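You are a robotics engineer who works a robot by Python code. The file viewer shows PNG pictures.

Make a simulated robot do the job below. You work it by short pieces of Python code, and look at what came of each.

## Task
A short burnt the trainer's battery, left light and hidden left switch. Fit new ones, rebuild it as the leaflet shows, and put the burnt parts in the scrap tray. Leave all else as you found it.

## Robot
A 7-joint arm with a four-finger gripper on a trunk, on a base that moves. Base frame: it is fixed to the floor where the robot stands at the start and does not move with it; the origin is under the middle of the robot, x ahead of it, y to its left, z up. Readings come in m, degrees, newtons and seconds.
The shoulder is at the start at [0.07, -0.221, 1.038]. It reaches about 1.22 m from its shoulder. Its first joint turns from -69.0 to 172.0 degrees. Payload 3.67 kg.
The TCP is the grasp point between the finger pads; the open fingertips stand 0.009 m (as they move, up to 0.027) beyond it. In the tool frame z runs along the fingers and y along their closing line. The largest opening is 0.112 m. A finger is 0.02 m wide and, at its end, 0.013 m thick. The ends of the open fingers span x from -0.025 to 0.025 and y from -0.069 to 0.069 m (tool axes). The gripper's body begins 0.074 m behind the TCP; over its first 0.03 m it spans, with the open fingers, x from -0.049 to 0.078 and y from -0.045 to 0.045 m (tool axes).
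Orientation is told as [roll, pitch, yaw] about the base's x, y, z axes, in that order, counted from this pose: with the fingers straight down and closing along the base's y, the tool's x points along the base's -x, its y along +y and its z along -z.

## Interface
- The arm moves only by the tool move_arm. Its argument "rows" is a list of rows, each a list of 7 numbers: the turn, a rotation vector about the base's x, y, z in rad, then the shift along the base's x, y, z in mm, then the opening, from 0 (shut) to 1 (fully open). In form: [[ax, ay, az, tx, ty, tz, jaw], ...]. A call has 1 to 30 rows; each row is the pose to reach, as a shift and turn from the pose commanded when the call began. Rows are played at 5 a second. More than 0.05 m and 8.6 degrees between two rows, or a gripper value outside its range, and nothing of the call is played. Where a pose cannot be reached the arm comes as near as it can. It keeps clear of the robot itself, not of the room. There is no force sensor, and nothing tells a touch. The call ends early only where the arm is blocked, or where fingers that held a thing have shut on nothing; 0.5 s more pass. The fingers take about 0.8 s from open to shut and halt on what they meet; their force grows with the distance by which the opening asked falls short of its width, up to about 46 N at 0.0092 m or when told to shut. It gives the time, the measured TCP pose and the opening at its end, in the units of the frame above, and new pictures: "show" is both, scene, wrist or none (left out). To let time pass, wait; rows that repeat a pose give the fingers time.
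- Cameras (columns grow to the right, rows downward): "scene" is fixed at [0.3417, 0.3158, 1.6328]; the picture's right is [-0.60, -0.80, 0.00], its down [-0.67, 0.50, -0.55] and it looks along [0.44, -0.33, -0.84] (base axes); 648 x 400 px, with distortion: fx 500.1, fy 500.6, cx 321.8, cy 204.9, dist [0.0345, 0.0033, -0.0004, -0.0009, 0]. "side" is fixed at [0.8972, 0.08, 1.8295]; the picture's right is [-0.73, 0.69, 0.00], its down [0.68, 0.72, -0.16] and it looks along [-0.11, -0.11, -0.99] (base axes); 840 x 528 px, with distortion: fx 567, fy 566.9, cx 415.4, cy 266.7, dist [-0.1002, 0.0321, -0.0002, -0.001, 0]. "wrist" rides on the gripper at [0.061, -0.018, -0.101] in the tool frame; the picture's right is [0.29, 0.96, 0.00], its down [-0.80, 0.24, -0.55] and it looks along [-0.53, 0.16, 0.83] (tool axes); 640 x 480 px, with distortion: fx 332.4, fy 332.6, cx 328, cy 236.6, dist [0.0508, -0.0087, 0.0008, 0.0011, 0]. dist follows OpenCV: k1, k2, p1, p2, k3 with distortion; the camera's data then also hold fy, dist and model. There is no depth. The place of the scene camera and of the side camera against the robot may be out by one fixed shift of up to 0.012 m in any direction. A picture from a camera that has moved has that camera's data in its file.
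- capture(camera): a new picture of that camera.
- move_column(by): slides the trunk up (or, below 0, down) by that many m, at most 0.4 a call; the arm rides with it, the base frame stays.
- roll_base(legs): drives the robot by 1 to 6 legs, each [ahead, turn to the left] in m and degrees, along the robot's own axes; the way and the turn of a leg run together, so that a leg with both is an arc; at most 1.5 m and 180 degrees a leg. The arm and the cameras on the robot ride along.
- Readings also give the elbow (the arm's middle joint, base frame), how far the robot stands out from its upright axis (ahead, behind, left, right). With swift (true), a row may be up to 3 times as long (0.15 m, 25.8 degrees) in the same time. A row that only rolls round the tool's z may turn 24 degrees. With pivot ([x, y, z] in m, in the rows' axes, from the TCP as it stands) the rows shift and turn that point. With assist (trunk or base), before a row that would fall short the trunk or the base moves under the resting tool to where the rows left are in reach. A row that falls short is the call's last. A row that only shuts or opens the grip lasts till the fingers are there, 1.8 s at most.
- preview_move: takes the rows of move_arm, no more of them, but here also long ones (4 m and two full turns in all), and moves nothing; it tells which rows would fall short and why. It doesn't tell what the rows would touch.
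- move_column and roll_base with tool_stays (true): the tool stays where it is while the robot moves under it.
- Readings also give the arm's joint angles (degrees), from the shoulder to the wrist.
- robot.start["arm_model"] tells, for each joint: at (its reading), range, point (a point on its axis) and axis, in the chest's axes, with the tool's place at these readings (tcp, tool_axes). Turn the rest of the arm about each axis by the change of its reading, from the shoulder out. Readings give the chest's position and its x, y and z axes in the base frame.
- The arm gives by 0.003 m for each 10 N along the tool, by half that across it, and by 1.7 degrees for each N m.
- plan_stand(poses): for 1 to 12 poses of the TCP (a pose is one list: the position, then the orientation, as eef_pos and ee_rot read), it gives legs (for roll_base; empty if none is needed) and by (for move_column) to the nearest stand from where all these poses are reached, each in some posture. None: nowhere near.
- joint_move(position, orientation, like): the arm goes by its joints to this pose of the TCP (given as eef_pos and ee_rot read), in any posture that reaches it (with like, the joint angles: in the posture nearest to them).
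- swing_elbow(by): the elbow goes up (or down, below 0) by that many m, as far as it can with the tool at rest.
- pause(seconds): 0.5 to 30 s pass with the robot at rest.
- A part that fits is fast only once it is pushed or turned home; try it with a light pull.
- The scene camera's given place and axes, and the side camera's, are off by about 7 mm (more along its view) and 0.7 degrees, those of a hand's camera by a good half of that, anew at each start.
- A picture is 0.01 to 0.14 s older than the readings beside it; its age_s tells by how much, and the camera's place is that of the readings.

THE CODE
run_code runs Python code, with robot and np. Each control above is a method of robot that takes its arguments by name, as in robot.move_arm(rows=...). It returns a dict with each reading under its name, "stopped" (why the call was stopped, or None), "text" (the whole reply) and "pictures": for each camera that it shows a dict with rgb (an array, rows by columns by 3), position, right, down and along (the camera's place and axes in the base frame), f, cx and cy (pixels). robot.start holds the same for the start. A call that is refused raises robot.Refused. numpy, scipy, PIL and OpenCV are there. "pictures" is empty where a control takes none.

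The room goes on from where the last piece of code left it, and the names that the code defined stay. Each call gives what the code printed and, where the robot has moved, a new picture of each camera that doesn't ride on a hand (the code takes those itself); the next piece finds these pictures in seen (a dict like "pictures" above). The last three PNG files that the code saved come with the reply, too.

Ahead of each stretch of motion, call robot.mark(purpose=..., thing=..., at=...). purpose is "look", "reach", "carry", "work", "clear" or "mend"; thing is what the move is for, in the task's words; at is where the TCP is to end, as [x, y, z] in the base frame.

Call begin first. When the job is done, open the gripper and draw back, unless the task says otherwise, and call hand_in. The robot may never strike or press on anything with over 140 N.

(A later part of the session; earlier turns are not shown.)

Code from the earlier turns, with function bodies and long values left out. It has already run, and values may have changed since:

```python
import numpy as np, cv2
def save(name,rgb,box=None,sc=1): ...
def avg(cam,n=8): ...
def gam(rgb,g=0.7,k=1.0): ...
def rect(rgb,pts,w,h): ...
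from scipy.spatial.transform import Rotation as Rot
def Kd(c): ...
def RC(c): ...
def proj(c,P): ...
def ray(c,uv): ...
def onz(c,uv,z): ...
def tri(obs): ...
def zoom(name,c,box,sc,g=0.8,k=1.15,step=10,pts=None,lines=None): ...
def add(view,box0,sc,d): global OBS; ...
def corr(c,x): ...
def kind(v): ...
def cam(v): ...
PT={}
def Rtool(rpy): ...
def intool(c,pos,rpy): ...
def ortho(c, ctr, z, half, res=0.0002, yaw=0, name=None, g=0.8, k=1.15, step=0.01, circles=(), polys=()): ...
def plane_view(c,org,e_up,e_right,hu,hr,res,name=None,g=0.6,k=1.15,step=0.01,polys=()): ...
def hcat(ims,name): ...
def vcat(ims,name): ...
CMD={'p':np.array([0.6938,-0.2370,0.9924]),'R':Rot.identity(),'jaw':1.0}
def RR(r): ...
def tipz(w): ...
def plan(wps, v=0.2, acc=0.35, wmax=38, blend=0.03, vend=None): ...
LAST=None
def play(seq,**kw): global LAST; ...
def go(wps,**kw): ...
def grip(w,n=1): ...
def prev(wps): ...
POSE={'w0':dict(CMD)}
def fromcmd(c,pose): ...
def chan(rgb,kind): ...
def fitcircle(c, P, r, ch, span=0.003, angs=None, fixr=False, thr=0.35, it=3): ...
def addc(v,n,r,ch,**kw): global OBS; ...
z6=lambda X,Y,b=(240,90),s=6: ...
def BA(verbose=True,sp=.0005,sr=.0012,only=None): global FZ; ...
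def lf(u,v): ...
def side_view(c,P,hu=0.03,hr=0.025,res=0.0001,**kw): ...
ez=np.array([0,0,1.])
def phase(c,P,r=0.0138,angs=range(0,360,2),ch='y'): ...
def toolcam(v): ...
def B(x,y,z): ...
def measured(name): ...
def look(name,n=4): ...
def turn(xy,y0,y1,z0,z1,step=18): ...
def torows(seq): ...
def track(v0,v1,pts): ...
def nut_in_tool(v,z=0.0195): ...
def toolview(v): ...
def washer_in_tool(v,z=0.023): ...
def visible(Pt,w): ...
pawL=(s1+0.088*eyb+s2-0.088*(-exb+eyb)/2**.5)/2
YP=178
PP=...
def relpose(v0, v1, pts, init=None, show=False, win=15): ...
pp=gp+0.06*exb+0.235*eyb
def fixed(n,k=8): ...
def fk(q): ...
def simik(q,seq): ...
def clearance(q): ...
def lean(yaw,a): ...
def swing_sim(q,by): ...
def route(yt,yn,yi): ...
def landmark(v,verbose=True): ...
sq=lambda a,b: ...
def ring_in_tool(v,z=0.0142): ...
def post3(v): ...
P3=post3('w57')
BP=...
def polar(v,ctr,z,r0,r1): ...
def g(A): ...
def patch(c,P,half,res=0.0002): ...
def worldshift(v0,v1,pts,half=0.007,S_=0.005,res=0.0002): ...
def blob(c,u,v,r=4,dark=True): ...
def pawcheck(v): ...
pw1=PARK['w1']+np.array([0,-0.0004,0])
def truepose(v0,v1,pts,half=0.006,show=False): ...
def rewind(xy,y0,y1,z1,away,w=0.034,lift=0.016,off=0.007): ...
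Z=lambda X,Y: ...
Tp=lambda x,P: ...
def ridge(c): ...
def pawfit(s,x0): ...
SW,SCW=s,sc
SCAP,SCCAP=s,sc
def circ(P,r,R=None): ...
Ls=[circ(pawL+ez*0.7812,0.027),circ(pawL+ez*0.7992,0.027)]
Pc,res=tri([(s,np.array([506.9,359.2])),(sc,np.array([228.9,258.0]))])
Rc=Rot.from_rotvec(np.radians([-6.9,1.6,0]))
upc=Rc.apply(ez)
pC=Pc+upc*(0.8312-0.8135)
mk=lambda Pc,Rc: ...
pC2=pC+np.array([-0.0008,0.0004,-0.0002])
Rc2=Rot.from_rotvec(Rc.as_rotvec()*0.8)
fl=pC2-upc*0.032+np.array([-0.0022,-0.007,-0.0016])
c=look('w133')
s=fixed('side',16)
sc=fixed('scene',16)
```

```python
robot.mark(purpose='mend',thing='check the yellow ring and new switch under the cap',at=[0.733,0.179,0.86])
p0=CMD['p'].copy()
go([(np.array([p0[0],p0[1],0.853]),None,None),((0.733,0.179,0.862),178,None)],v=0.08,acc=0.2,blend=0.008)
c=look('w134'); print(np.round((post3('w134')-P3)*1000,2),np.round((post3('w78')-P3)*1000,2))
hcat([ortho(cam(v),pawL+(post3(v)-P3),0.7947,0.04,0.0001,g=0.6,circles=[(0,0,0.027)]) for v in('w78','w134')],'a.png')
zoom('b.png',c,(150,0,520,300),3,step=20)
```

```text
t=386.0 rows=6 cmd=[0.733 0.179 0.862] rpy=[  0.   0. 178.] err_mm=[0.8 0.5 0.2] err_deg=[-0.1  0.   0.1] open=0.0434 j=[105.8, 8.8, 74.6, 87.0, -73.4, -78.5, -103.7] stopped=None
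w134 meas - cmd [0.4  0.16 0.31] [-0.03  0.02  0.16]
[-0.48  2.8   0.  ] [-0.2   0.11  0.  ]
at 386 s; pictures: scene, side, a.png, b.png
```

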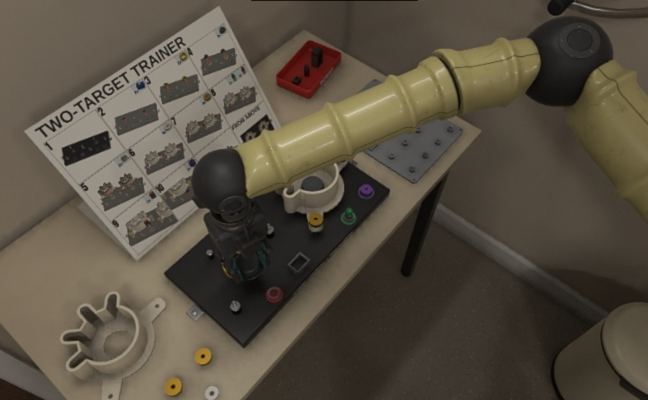

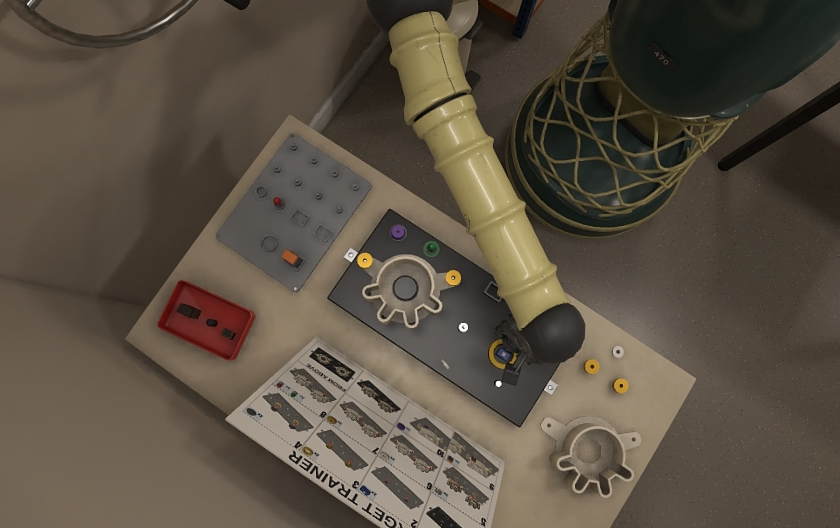

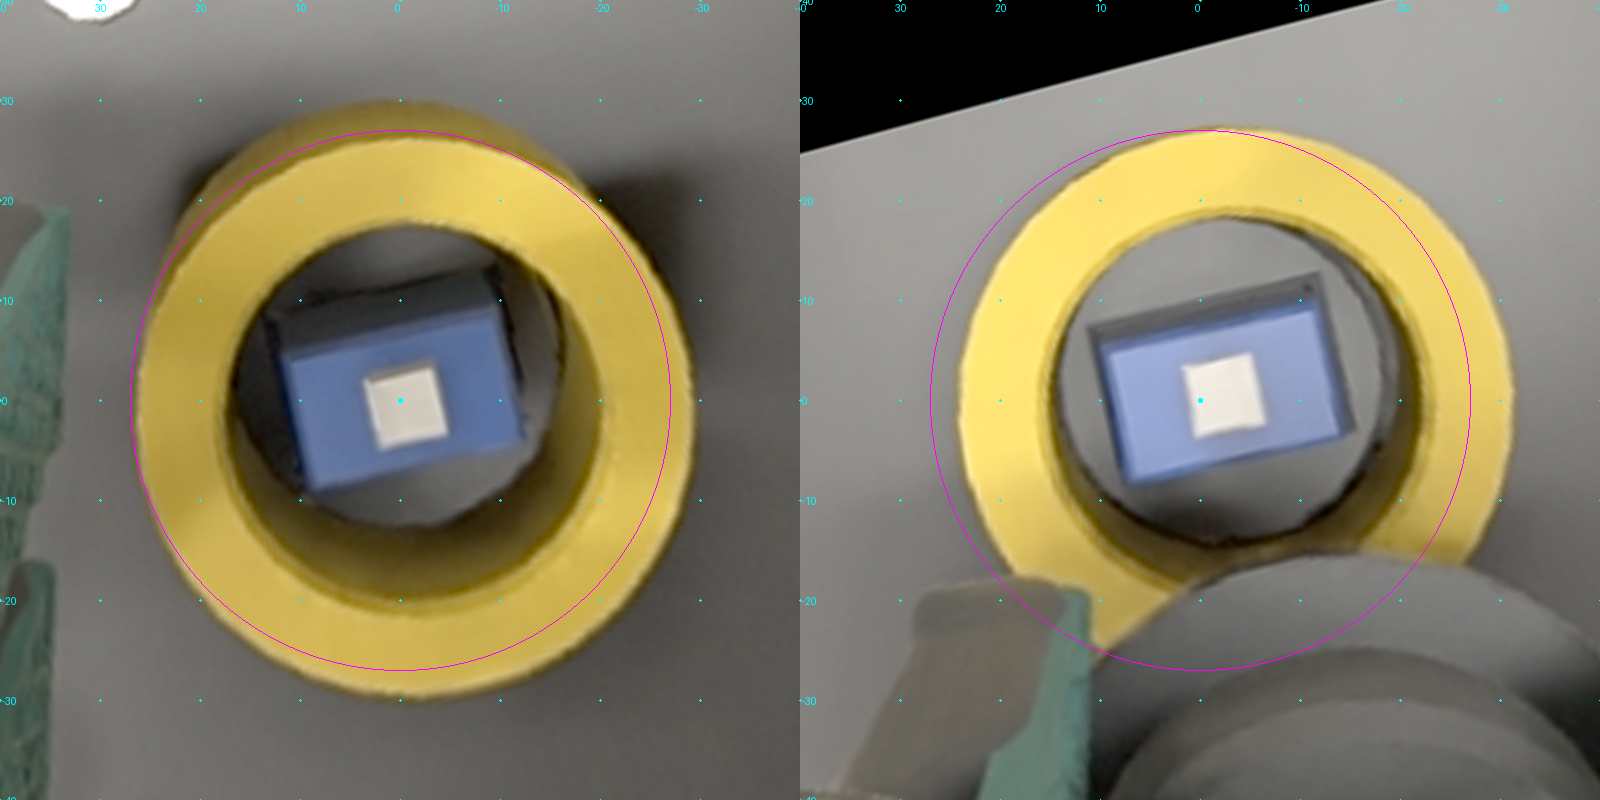

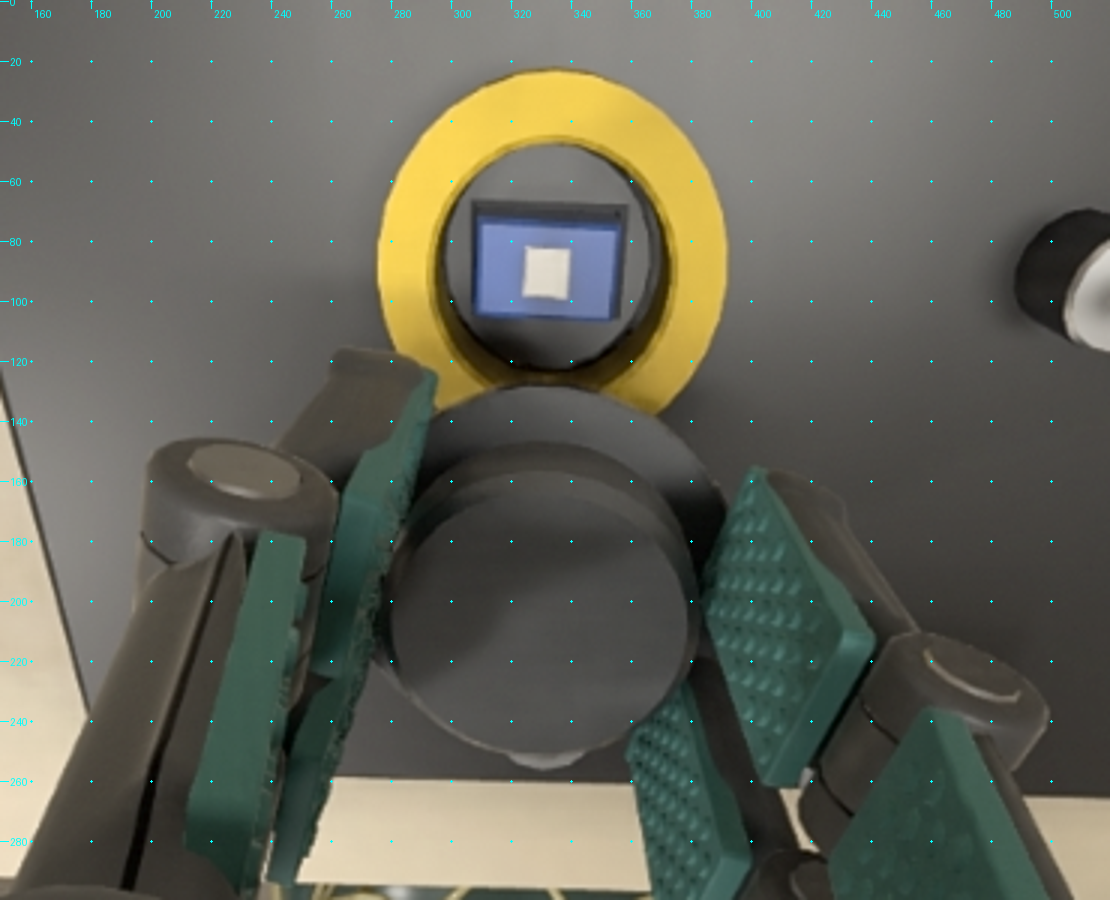

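```python
robot.mark(purpose='mend',thing='seat the grey cap again',at=[0.7683,0.1866,0.831])
pk=np.array([0.7682,0.1866,0])
go([(pk+ez*0.858,None,None),(pk+ez*0.838,None,None)],v=0.08,acc=0.2,blend=0.008)
c=look('w135'); t=truepose('w51','w135',BP); truepose('w51','w82',BP)
for v in('w51','w82','w135'):
    Q,r2,k2,e2=fitcircle(toolview(v),(0.002,0,-0.0177),0.0205,'l',angs=range(-110,111,5),span=0.0012)
    print(v,np.round(Q[:2]*1000,2),round(r2*1000,2),k2)
hcat([zoom(None,cam(v),(255,105,410,265),6,g=0.7,k=1.9,step=10) for v in('w51','w135')],'b.png')
```

```text
t=387.7 rows=6 cmd=[0.7682 0.1866 0.838 ] rpy=[  0.   0. 178.] err_mm=[-0.2 -0.3  0.9] err_deg=[-0.1  0.1  0.1] open=0.0434 j=[103.5, 6.6, 73.7, 80.8, -74.1, -78.2, -107.5] stopped=None
w135 meas - cmd [ 0.61 -0.01  0.9 ] [-0.07  0.07  0.13]
w135 true tcp [0.7685 0.1865 0.8392] minus w51 [ 1.39 -0.84  8.01] rot [-0.   -0.03 -0.03] 12 4.8
w82 true tcp [0.7669 0.187  0.8318] minus w51 [-0.2  -0.32  0.55] rot [ 0.02 -0.03  0.  ] 12 1.6
w51 [2.44 0.38] 20.46 34
w82 [2.8  0.27] 20.35 38
w135 [3.69 0.36] 20.49 39
at 388 s; pictures: scene, side, b.png
```

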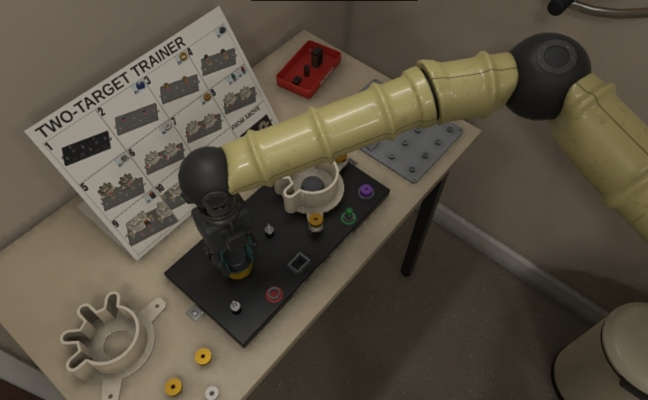

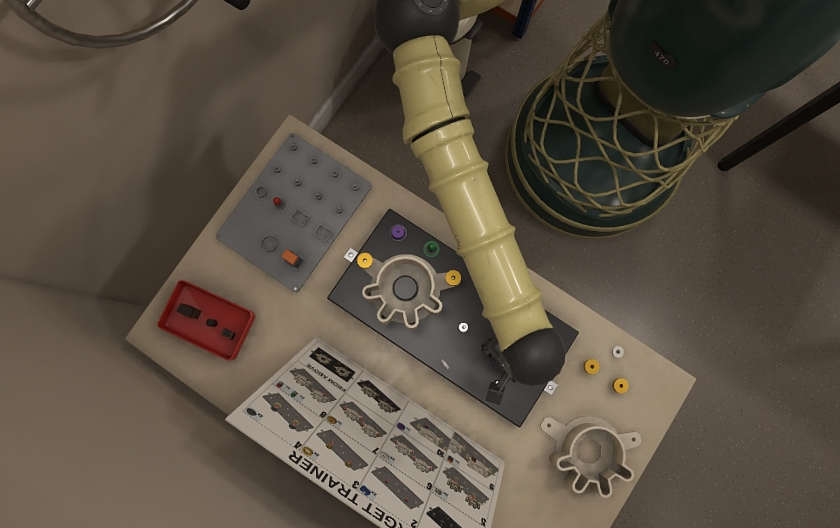

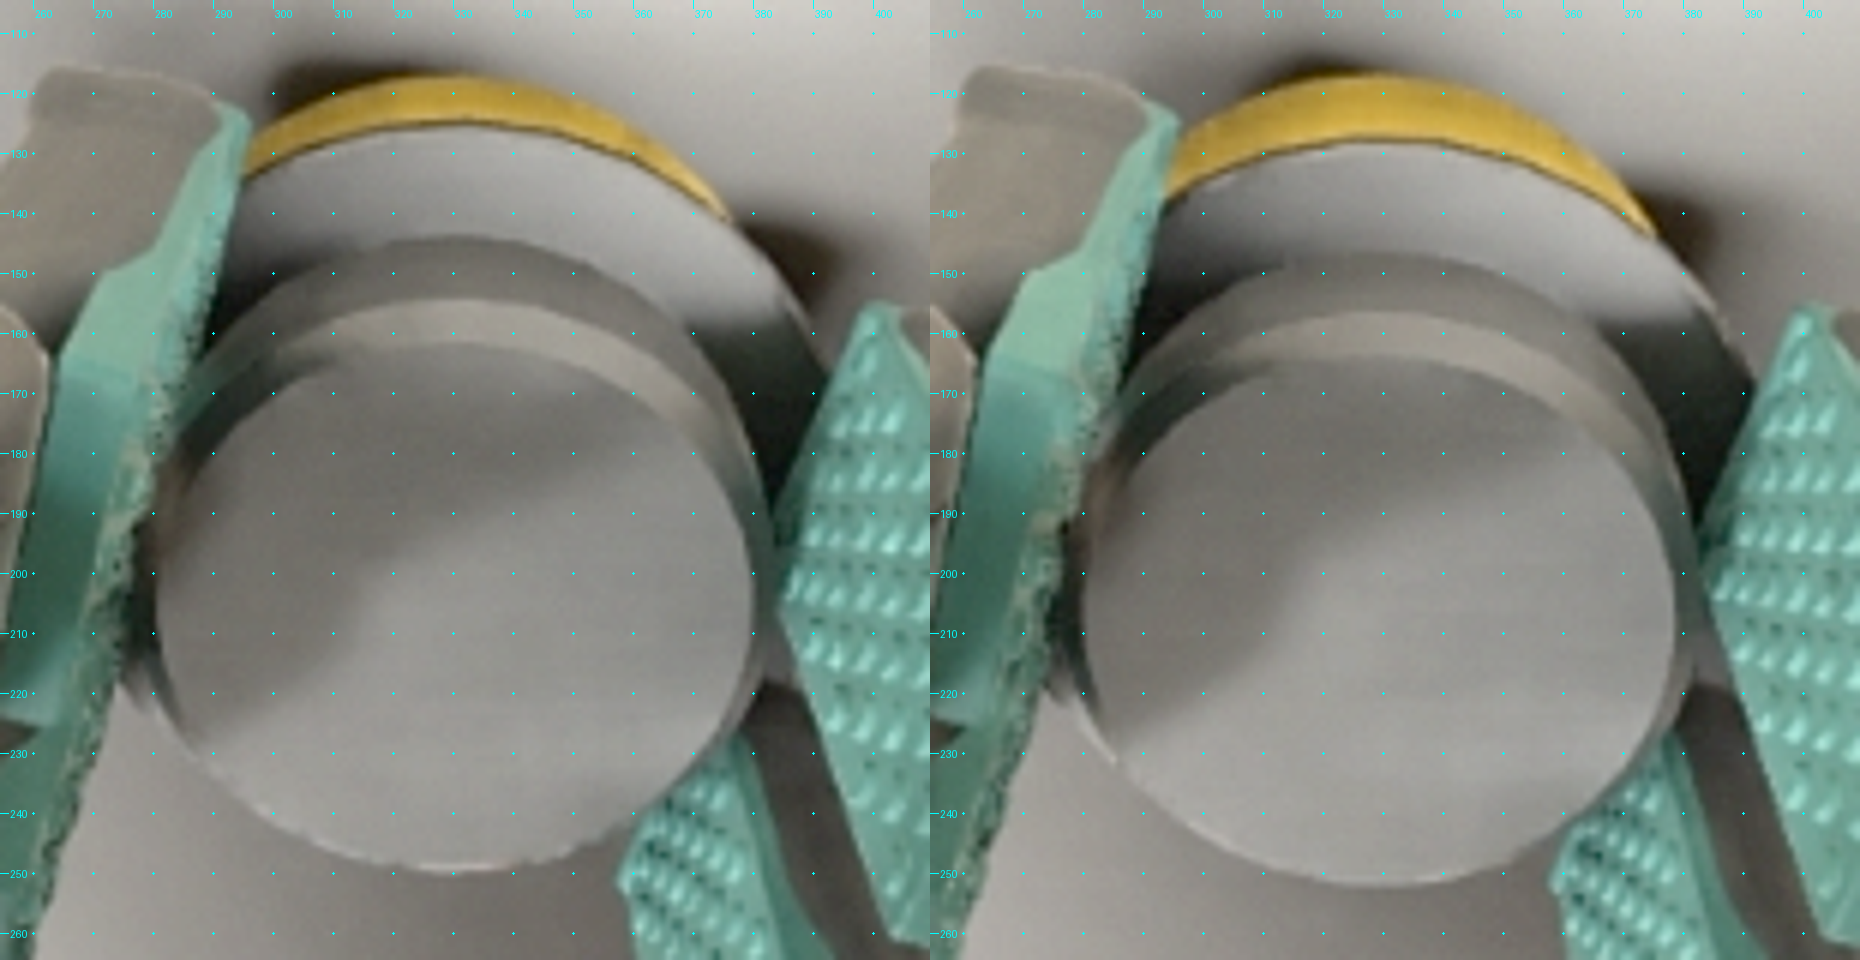

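```python
pk2=pk+np.array([0,0.0002,0])
go([(pk2+ez*0.8304,None,None)],v=0.025)
grip(0.052); c=look('w136'); t=truepose('w50','w136',BP)
for v in('w50','w83','w136'):
    Q,r2,k2,e2=fitcircle(toolview(v),(0.002,0,-0.0177),0.0205,'l',angs=range(-110,111,5),span=0.0012)
    print(v,np.round(Q[:2]*1000,2),round(r2*1000,2),k2)
hcat([zoom(None,cam(v),(255,105,410,265),6,g=0.7,k=1.9,step=10) for v in('w50','w136')],'b.png')
# the washer on edge
Wc=onz(SCAP,np.array([444.7,363.8]),0.7972); print(Wc)
def wmodel(C,yaw):
    Rw=RR(yaw)*Rot.from_euler('y',90,degrees=True); ax=RR(yaw).apply([1,0,0]); return [circ(C+ax*d,0.011,Rw) for d in(-0.0025,0.0025)]
C=np.array([Wc[0],Wc[1],0.7922]); M=wmodel(C,-6)
hcat([zoom(None,SCAP,(430,350,460,380),20,lines=[proj(SCAP,L) for L in M]),zoom(None,SCW,(225,200,255,230),20,lines=[proj(SCW,L) for L in M]),zoom(None,cam('w130'),(490,0,590,50),6,lines=[proj(cam('w130'),L) for L in M])],'a.png')
```

```text
t=388.7 rows=2 cmd=[0.7682 0.1868 0.8304] rpy=[  0.   0. 178.] err_mm=[ 0.2 -0.2  0.7] err_deg=[-0.1  0.   0.1] open=0.0434 j=[102.8, 6.7, 73.9, 80.9, -74.8, -78.1, -107.3] stopped=None
t=389.5 rows=1 cmd=[0.7682 0.1868 0.8304] rpy=[  0.   0. 178.] err_mm=[ 0.3 -0.5 -0.7] err_deg=[ 0.  -0.   0.1] open=0.0523 j=[102.8, 6.7, 73.8, 80.9, -74.8, -78.0, -107.3] stopped=None
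w136 meas - cmd [ 0.57 -1.05 -0.35] [-0.04 -0.01  0.09]
w136 true tcp [0.7685 0.1865 0.8305] minus w50 [ 1.56 -0.94 -0.94] rot [-0.05 -0.13 -0.02] 12 4.9
w50 [2.12 0.19] 20.44 40
w83 [3.14 0.22] 20.46 42
w136 [4.03 0.19] 20.59 42
[0.8565 0.1266 0.7972]
at 390 s; pictures: scene, side, b.png, a.png
```

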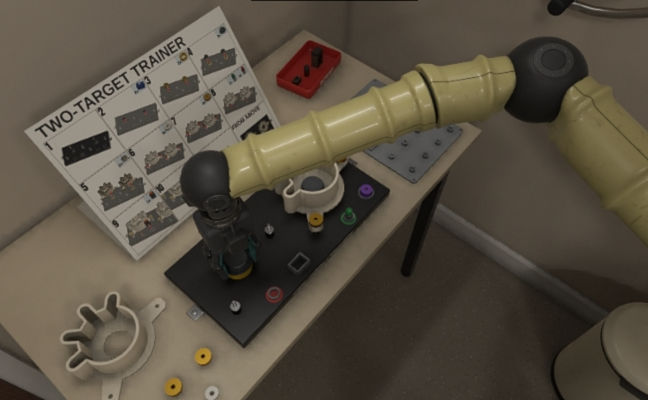

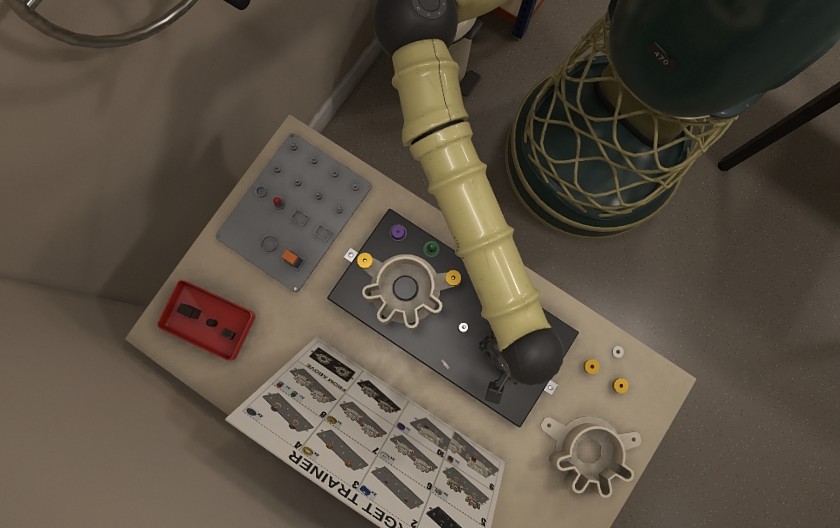

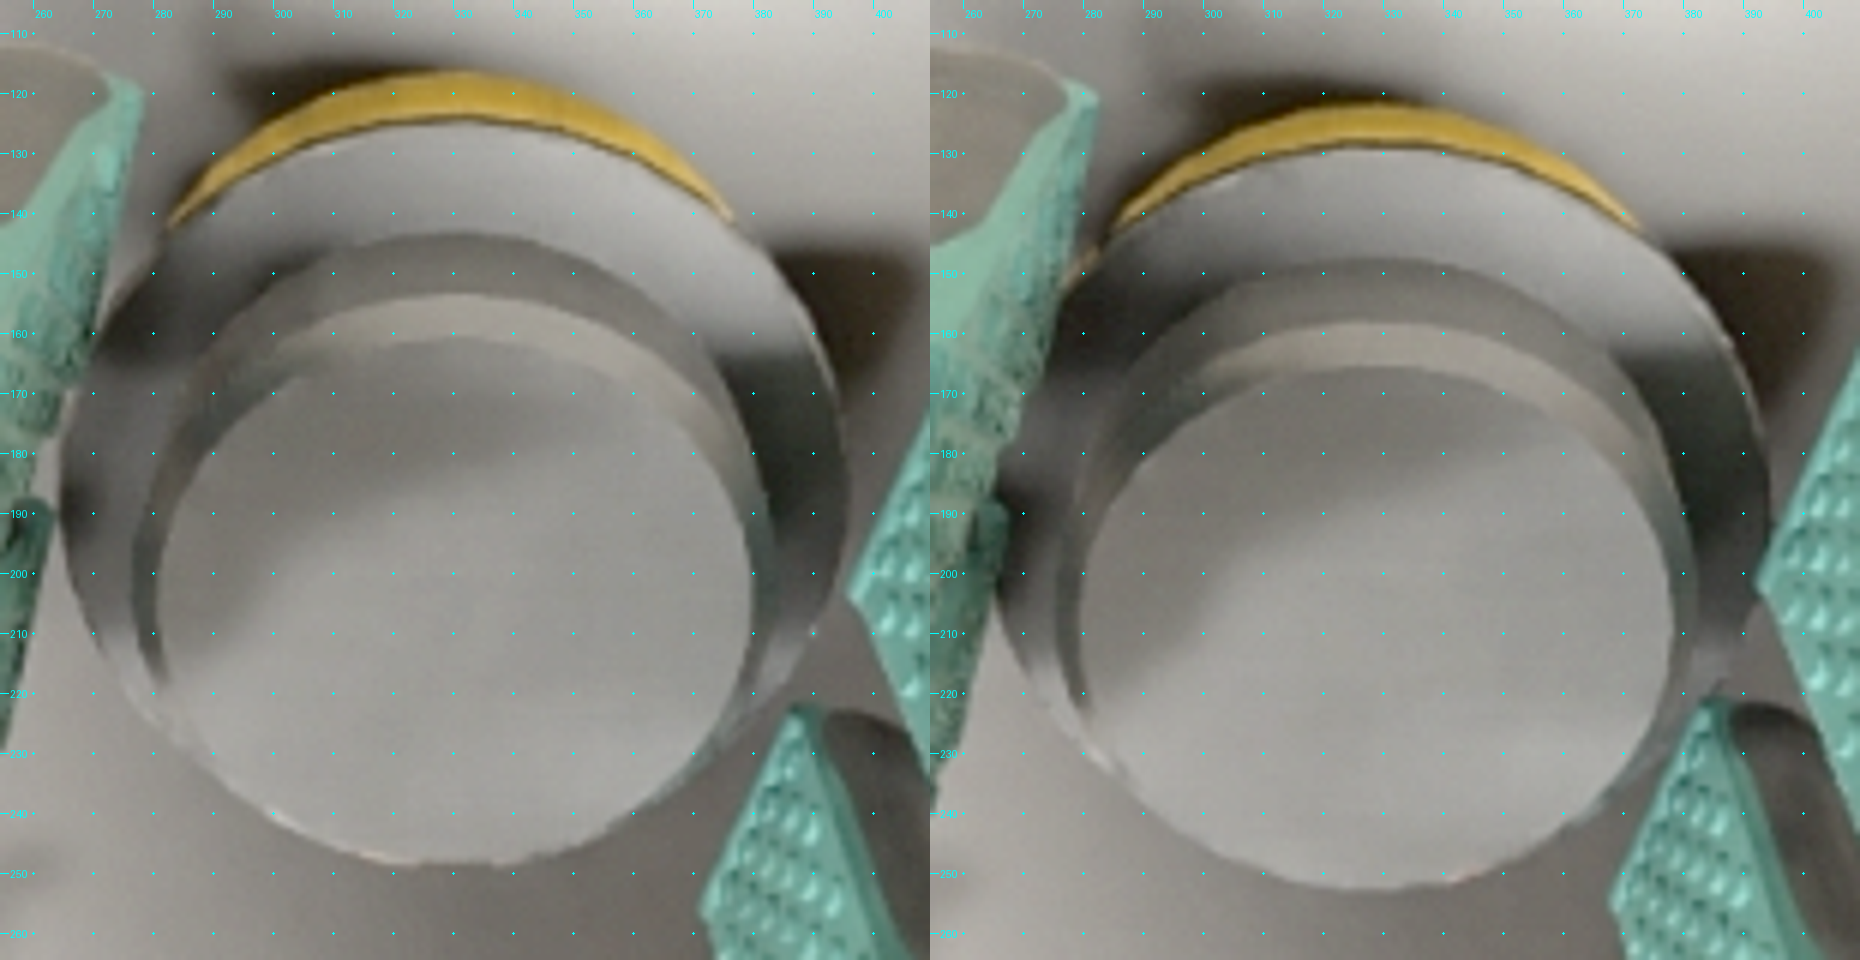

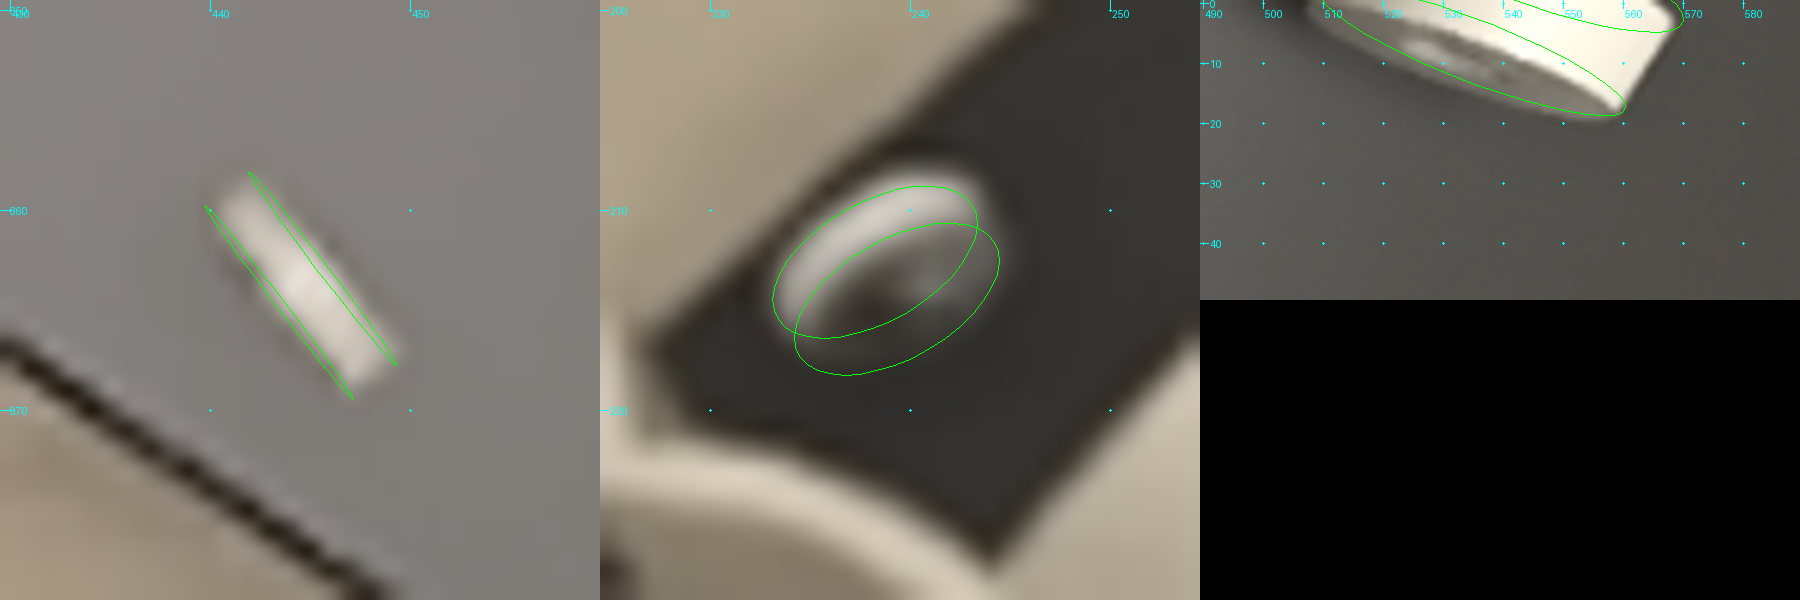

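```python
aw=RR(-6).apply([1,0,0]); Cw=np.array([0.8564,0.1270,0])
robot.mark(purpose='mend',thing='lay the fallen washer flat',at=[float(a) for a in Cw-aw*0.0225+ez*0.824])
go([(pk2+ez*0.868,None,None),(Cw-aw*0.0115+ez*0.862,84,0.036),(Cw-aw*0.0115+ez*0.824,None,None)],v=0.13,acc=0.25,blend=0.014,wmax=40)
c=look('w137')
go([(Cw-aw*0.0225+ez*0.824,None,None)],v=0.015)
c=look('w138'); s=fixed('side')
hcat([zoom(None,cam(v),(240,90,460,270),4,g=0.7,step=20) for v in('w137','w138')],'b.png')
zoom('a.png',s,(420,310,520,390),8)
```

```text
t=393.6 rows=18 cmd=[0.845  0.1282 0.824 ] rpy=[ 0.  0. 84.] err_mm=[ 0.2 -0.4 -0.8] err_deg=[-0.21 -0.08 -0.3 ] open=0.0359 j=[106.2, 6.8, 64.5, 72.5, -66.9, -73.7, -25.2] stopped=None
w137 meas - cmd [ 0.75 -0.55  0.53] [-0.12 -0.05 -0.21]
t=394.6 rows=4 cmd=[0.834  0.1294 0.824 ] rpy=[ 0.  0. 84.] err_mm=[ 1.1 -0.4 -0.7] err_deg=[-0.22 -0.18 -0.2 ] open=0.0359 j=[106.7, 7.2, 64.2, 74.5, -67.0, -73.0, -23.9] stopped=None
w138 meas - cmd [ 0.92 -0.   -0.78] [-0.12 -0.11 -0.18]
at 395 s; pictures: scene, side, b.png, a.png
```

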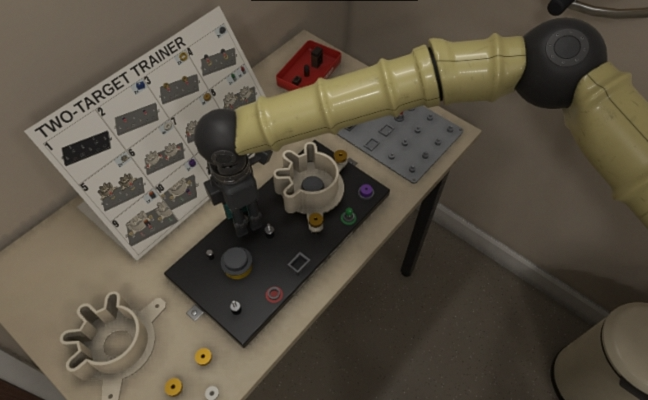

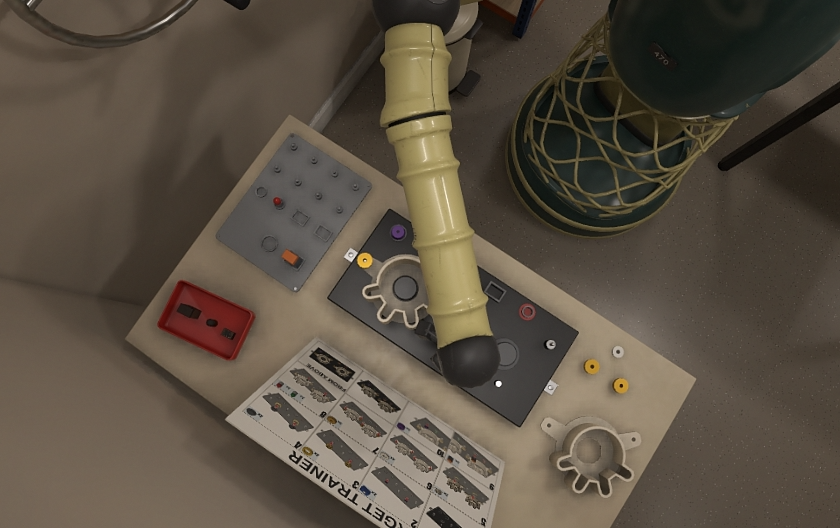

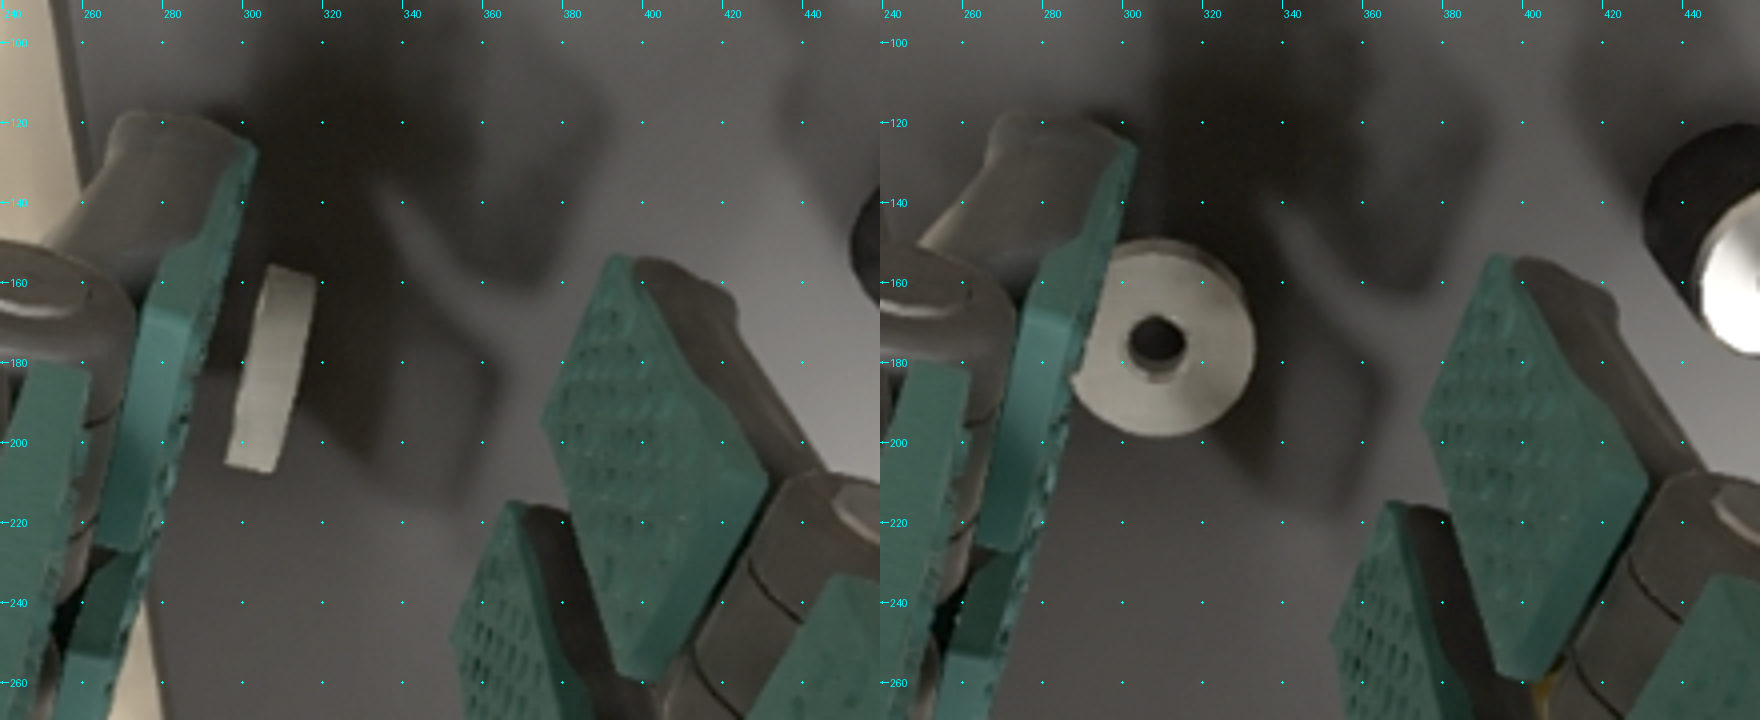

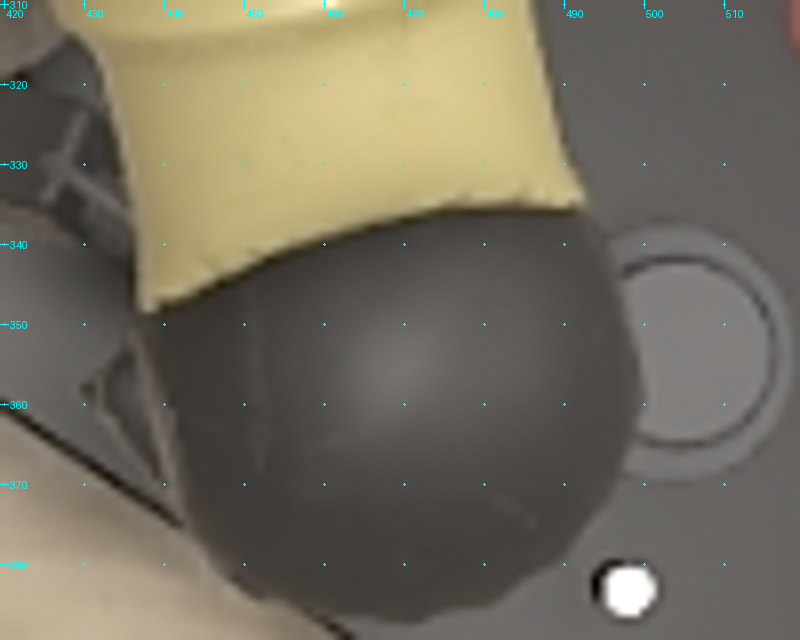

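```python
P,r,k,e=fitcircle(c,onz(c,np.array([309,175.5]),0.7862),0.011,'l',angs=range(50,290,5),span=0.0015); print(P,r,k)
d=P-POSE['w138']['m']['p']; pf=np.array([CMD['p'][0]+d[0]+0.0003,CMD['p'][1]+d[1],0]); print(pf)
robot.mark(purpose='mend',thing='pick up the fallen washer',at=[float(pf[0]),float(pf[1]),0.8095])
go([(pf+ez*0.821,None,0.032),(pf+ez*0.8093,None,None)],v=0.04,blend=0.004)
c=look('w139'); print(washer_in_tool('w139'))
grip(0.015); c=look('w140'); print(washer_in_tool('w140'))
hcat([zoom(None,cam(v),(240,110,440,270),3,step=20) for v in('w139','w140','w97')],'a.png')
assert 0.0185<LAST['opening']<0.0205
robot.mark(purpose='mend',thing='park the fallen washer',at=[0.586,0.4014,0.7876])
go([(pf+ez*0.872,None,None),((0.64,0.343,0.872),100,None),(pw1+ez*0.84,103,None),(pw1+ez*0.7878,None,None)],v=0.2,acc=0.25,blend=0.022)
c=look('w141'); print(washer_in_tool('w141'))
grip(0.031); c=look('w142'); print(washer_in_tool('w142'))
hcat([zoom(None,cam(v),(240,110,440,270),3,step=20) for v in('w140','w141','w142')],'a.png')
```

```text
[0.8455 0.1272 0.7862] 0.01101282443861268 47
[0.8449 0.1272 0.    ]
t=395.9 rows=4 cmd=[0.8449 0.1272 0.8093] rpy=[ 0.  0. 84.] err_mm=[ 1.  -1.2 -0.8] err_deg=[-0.21 -0.08 -0.3 ] open=0.032 j=[105.3, 7.0, 64.3, 72.6, -67.6, -73.0, -25.1] stopped=None
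w139 meas - cmd [ 1.15 -0.66  0.23] [-0.13 -0.05 -0.22]
(array([0.08, 0.63]), np.float64(3.5), 63)
t=396.5 rows=1 cmd=[0.8449 0.1272 0.8093] rpy=[ 0.  0. 84.] err_mm=[ 0.9 -1.1 -0.8] err_deg=[-0.21 -0.08 -0.3 ] open=0.0196 j=[105.3, 7.0, 64.3, 72.6, -67.6, -73.0, -25.1] stopped=None
w140 meas - cmd [ 1.1  -0.56  0.23] [-0.13 -0.05 -0.22]
(array([-1.03, -0.3 ]), np.float64(3.45), 56)
t=400.3 rows=17 cmd=[0.586  0.4014 0.7878] rpy=[  0.   0. 103.] err_mm=[ 1.  -0.7 -0.3] err_deg=[-0.31  0.03 -0.2 ] open=0.0196 j=[107.3, -15.6, 68.9, 80.7, -67.9, -68.8, -14.1] stopped=None
w141 meas - cmd [ 1.21 -0.8   0.03] [-0.19  0.06 -0.12]
(array([-0.38, -0.22]), np.float64(4.21), 54)
t=401.2 rows=1 cmd=[0.586  0.4014 0.7878] rpy=[  0.   0. 103.] err_mm=[ 0.5 -1.2  0.1] err_deg=[-0.31  0.03 -0.2 ] open=0.0309 j=[107.4, -15.5, 68.9, 80.8, -67.8, -68.7, -14.0] stopped=None
w142 meas - cmd [ 0.71 -1.3   0.43] [-0.19  0.06 -0.12]
(array([-0.57, -1.01]), np.float64(3.5), 65)
at 401 s; pictures: scene, side, a.png
```

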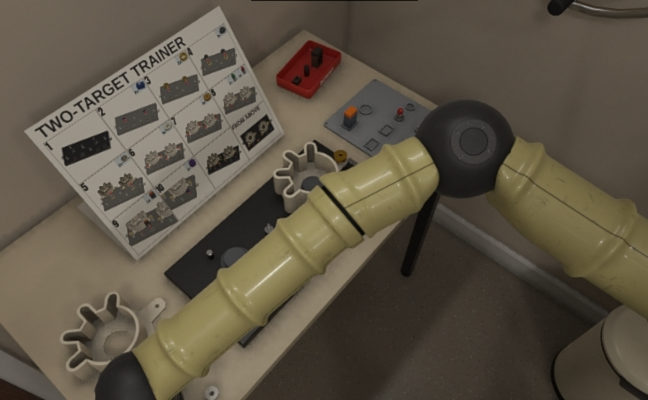

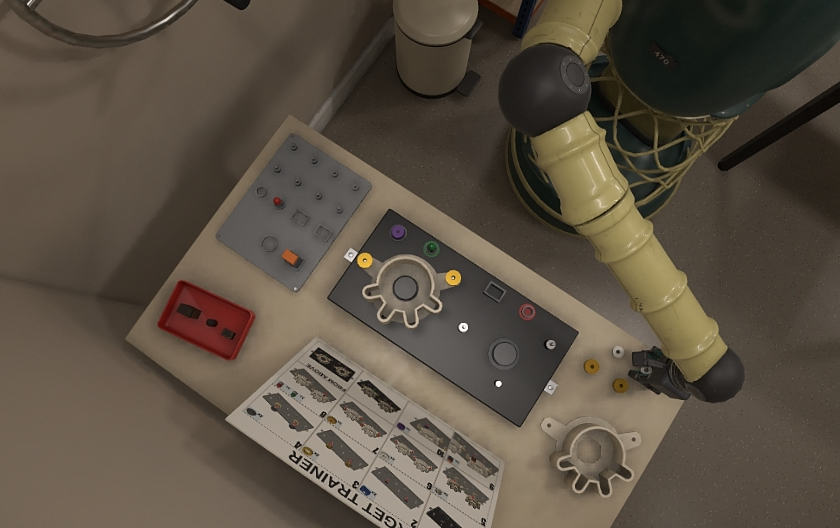

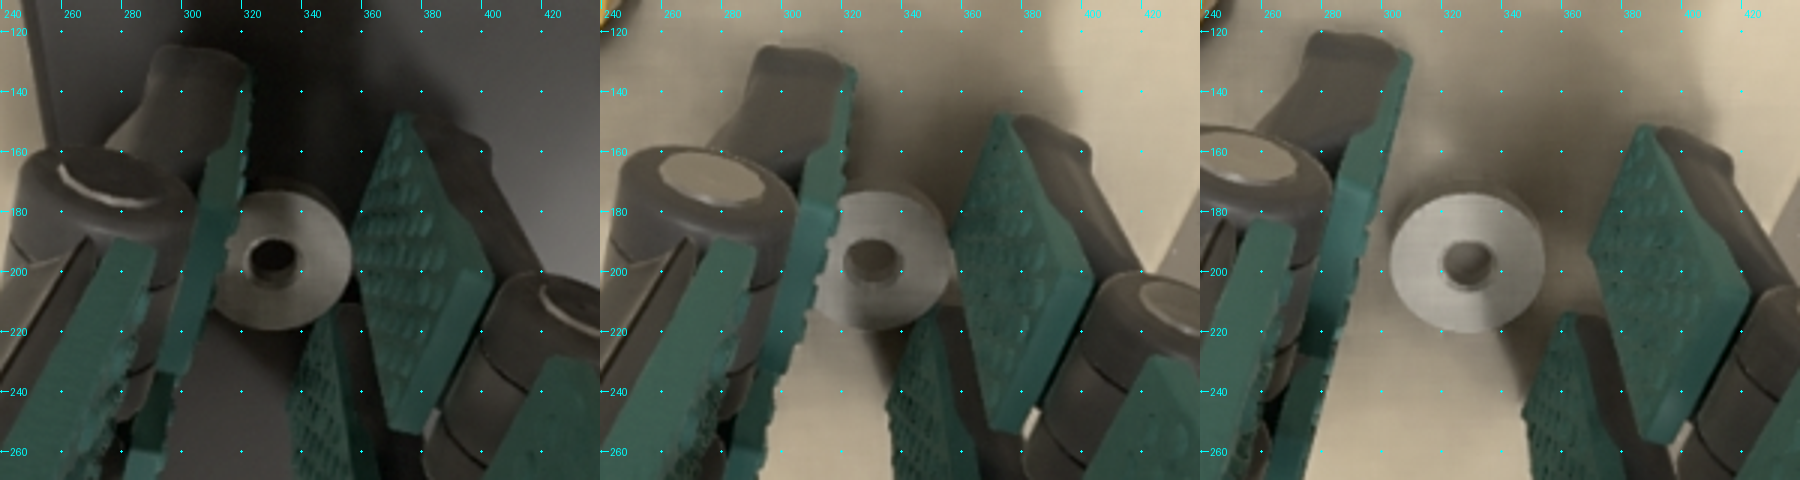

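```python
robot.mark(purpose='reach',thing='left target (paw)',at=[0.771,0.3851,0.8105])
go([(pw1+ez*0.835,None,None),((0.70,0.39,0.866),160,0.028),(pp+ez*0.866,YP,None),(pp+ez*0.8103,None,None)],v=0.18,acc=0.3,blend=0.02,wmax=40)
c=look('w143'); x=relpose('w44','w143',PP); assert np.abs(x[:2]).max()<0.002
grip(0.003); c=look('w144'); x=relpose('w44','w144',PP)
assert 0.011<LAST['opening']<0.015
robot.mark(purpose='carry',thing='left target (paw)',at=[0.7658,0.1433,0.855])
yp=178.0-np.degrees(x[5]); gq3=np.array([0.7658,0.1435,0]); print(yp)
go([(pp+ez*0.912,None,None),(gq3+ez*0.912,yp,None),(gq3+ez*0.8775,None,None)],v=0.17,acc=0.25,blend=0.024)
pawcheck('w145'); x=relpose('w44','w145',PP)
```

```text
t=404.8 rows=16 cmd=[0.771  0.3851 0.8103] rpy=[  0.   0. 178.] err_mm=[-0.3 -0.7  1.2] err_deg=[-0.09  0.3   0.2 ] open=0.0278 j=[98.0, -16.4, 75.1, 53.2, -73.2, -81.3, -110.8] stopped=None
w143 meas - cmd [-0.09 -0.37  0.49] [-0.08  0.23  0.17]
w44 -> w143 shift mm [-0.63  0.07 -1.66] turn deg [-0.2   0.13  1.41] n 16 cost 75.6
t=405.3 rows=1 cmd=[0.771  0.3851 0.8103] rpy=[  0.   0. 178.] err_mm=[ 0.  -0.8  0.8] err_deg=[ 0.3  -0.01  0.1 ] open=0.0132 j=[98.0, -16.1, 75.1, 53.7, -73.4, -80.7, -110.6] stopped=None
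w144 meas - cmd [ 0.58 -1.38  0.71] [ 0.19 -0.02  0.09]
w44 -> w144 shift mm [-0.24  0.2  -1.33] turn deg [ 0.15 -0.29  1.59] n 16 cost 75.9
176.40535199028093
t=408.7 rows=15 cmd=[0.7658 0.1435 0.8775] rpy=[  0.    0.  176.4] err_mm=[ 1.6 -1.  -1. ] err_deg=[-0.31 -0.08 -0.21] open=0.0132 j=[105.4, 11.5, 75.7, 84.8, -73.9, -80.8, -106.3] stopped=None
w145 meas - cmd [ 0.88 -1.15 -0.69] [-0.2  -0.02 -0.17]
w145 [0.7406 0.0243 0.8263] [ 0.6 -0.2] 0.98
w145 [0.6014 0.3395 0.764 ] [ 2.2 -2.6] 0.99
true tcp [0.7655 0.1435] aim (0.7658,0.1429) yaw [  0.2    0.03 176.24]
outer hole (array([0.6944, 0.2347, 0.8292]), [array([-0.1, -0.2]), array([-0.2,  0. ])]) 0.8282144756960379 [0.6922 0.2338 0.8259]
inner hole [0.7864 0.1005]
w44 -> w145 shift mm [-0.23  0.05 -1.18] turn deg [ 0.44 -0.26  1.58] n 16 cost 11.8
at 409 s; pictures: scene, side, a.png
```

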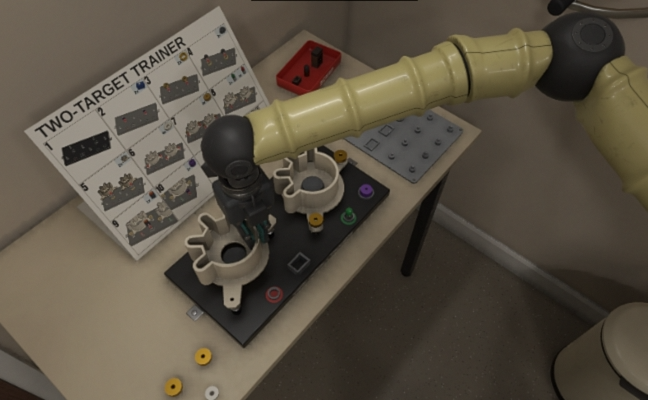

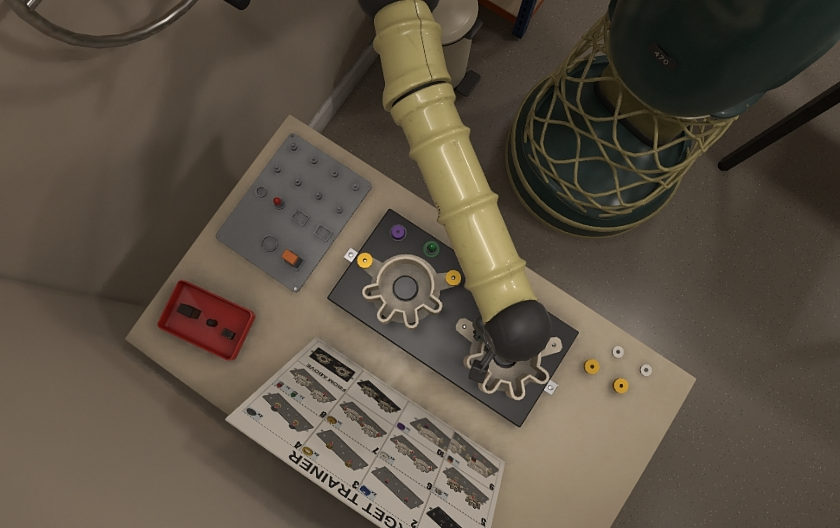

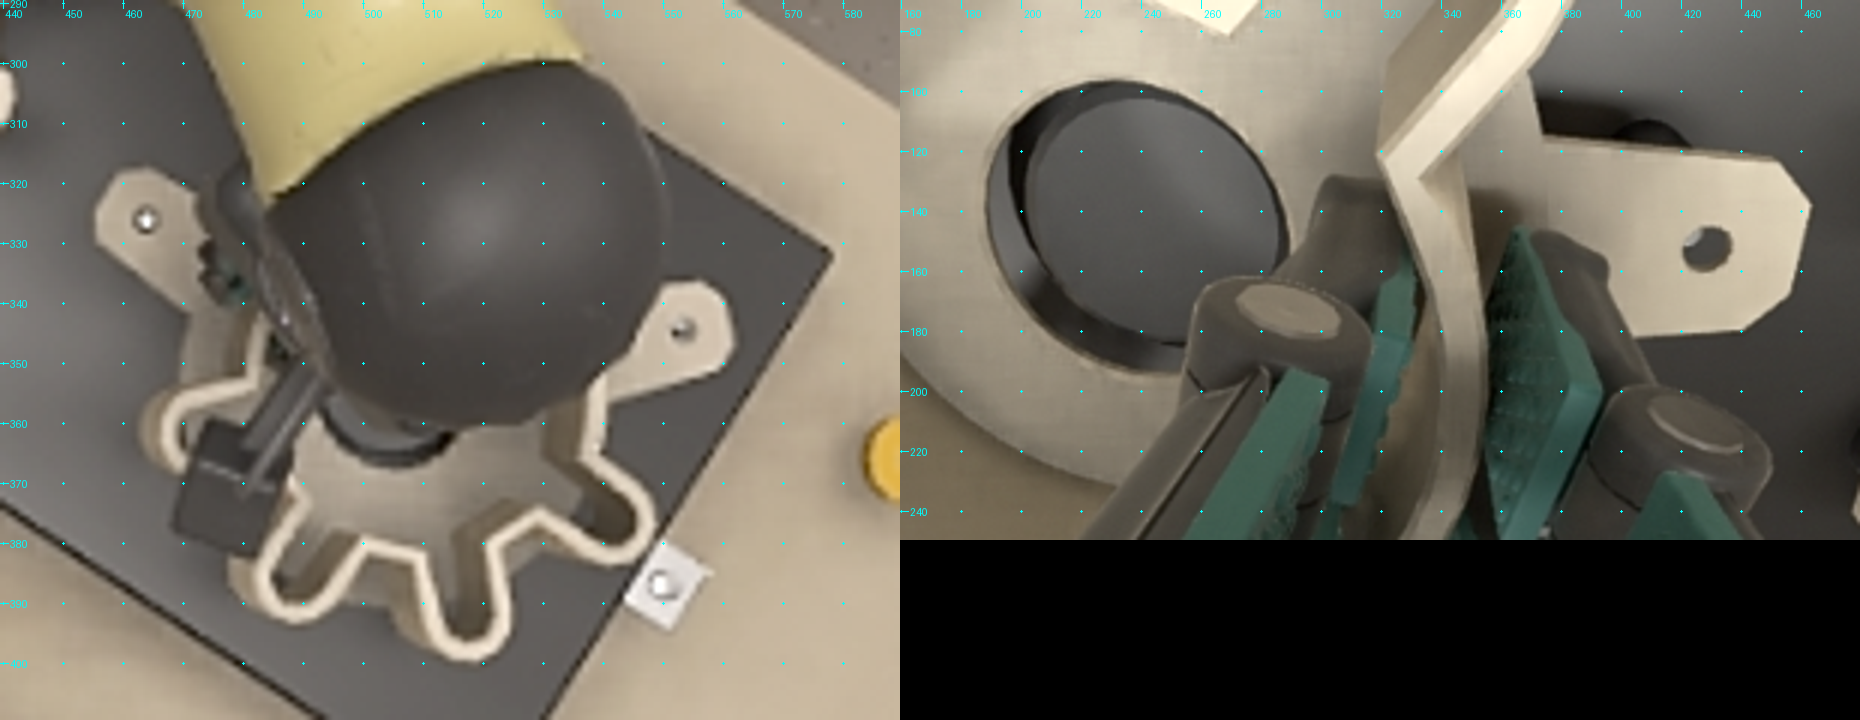

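```python
s=fixed('side',16); sc=fixed('scene',16)
def lshift(c0,c1,P,dz,half=0.012,S_=0.004):
    m=cv2.matchTemplate(patch(c1,np.array(P)+ez*dz,half+S_),patch(c0,P,half),cv2.TM_CCOEFF_NORMED); j,i=np.unravel_index(m.argmax(),m.shape); return (np.array([j,i])-(m.shape[0]-1)/2)*0.0002,m.max()
LM2=[(540,290,0.8263),(490,268,0.8068),(522,306,0.8263),(562,298,0.8263),(536,155,0.8068),(560,131,0.8068),(553,213,0.8068),(630,215,0.856)]
def pawoff(v,s,sc):
    t=truepose('w44',v,LM2); x=relpose('w44',v,PP); dz=t[2]-0.8536+x[2]; A=[];b=[]
    for c0,c1,uvs in((cam('sd'),s,[(487,387),(515,393),(542,377),(500,380),(523,376)]),(cam('sc'),sc,[(192,248),(201,273),(206,226),(207,256),(215,269)])):
        for uv in uvs:
            P=onz(c0,np.array(uv,float),0.856); d,q=lshift(c0,c1,P,dz); print(np.round(P[:2],3),np.round(d*1000,1),round(float(q),2))
            r=P-t; A+=[[1,0,-r[1]],[0,1,r[0]]]; b+=list(d)
    print('dz',dz,'fit',np.linalg.lstsq(np.array(A),np.array(b),rcond=None)[0]*[1000,1000,57.3])
    m=POSE[v]['m']; m0=POSE['w44']['m']
    for nm,H in(('inner',np.array([0.7866,0.1014,0.805])),('outer',np.array([0.6922,0.2338,0.805]))):
        h=m0['R'].inv().apply(H-m0['p']); h=Rot.from_rotvec(x[3:]).apply(h)+x[:3]; print(nm,'by wrist',np.round((m['R'].apply(h)+t-H)*1000,2))
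pawoff('w145',s,sc)
```

```text
w145 true tcp [0.7667 0.1439 0.8779] minus w44 [ 1.39  1.18 24.36] rot [ 0.   -0.03 -0.1 ] 6 1.8
w44 -> w145 shift mm [-0.23  0.05 -1.18] turn deg [ 0.44 -0.26  1.58] n 16 cost 11.8
[0.833 0.202] [ 2.  -0.2] 0.96
[0.806 0.242] [ 2.6 -0.2] 0.97
[0.753 0.255] [2.6 0.6] 0.64
[0.809 0.209] [ 2.  -0.2] 0.96
[0.776 0.232] [2.6 0.2] 0.94
[0.805 0.243] [ 1.8 -0.2] 0.83
[0.753 0.254] [1.8 0.6] 0.96
[0.83  0.202] [ 1.4 -0.2] 0.96
[0.776 0.23 ] [1.8 0.2] 0.96
[0.746 0.232] [1.8 0.6] 0.95
dz 0.023154027888089658 fit [ 1.1451  0.3477 -0.5941]
inner by wrist [ 1.2   0.38 23.63]
outer by wrist [ 2.21  1.09 22.27]
at 409 s; pictures: none, as the robot has not moved
```

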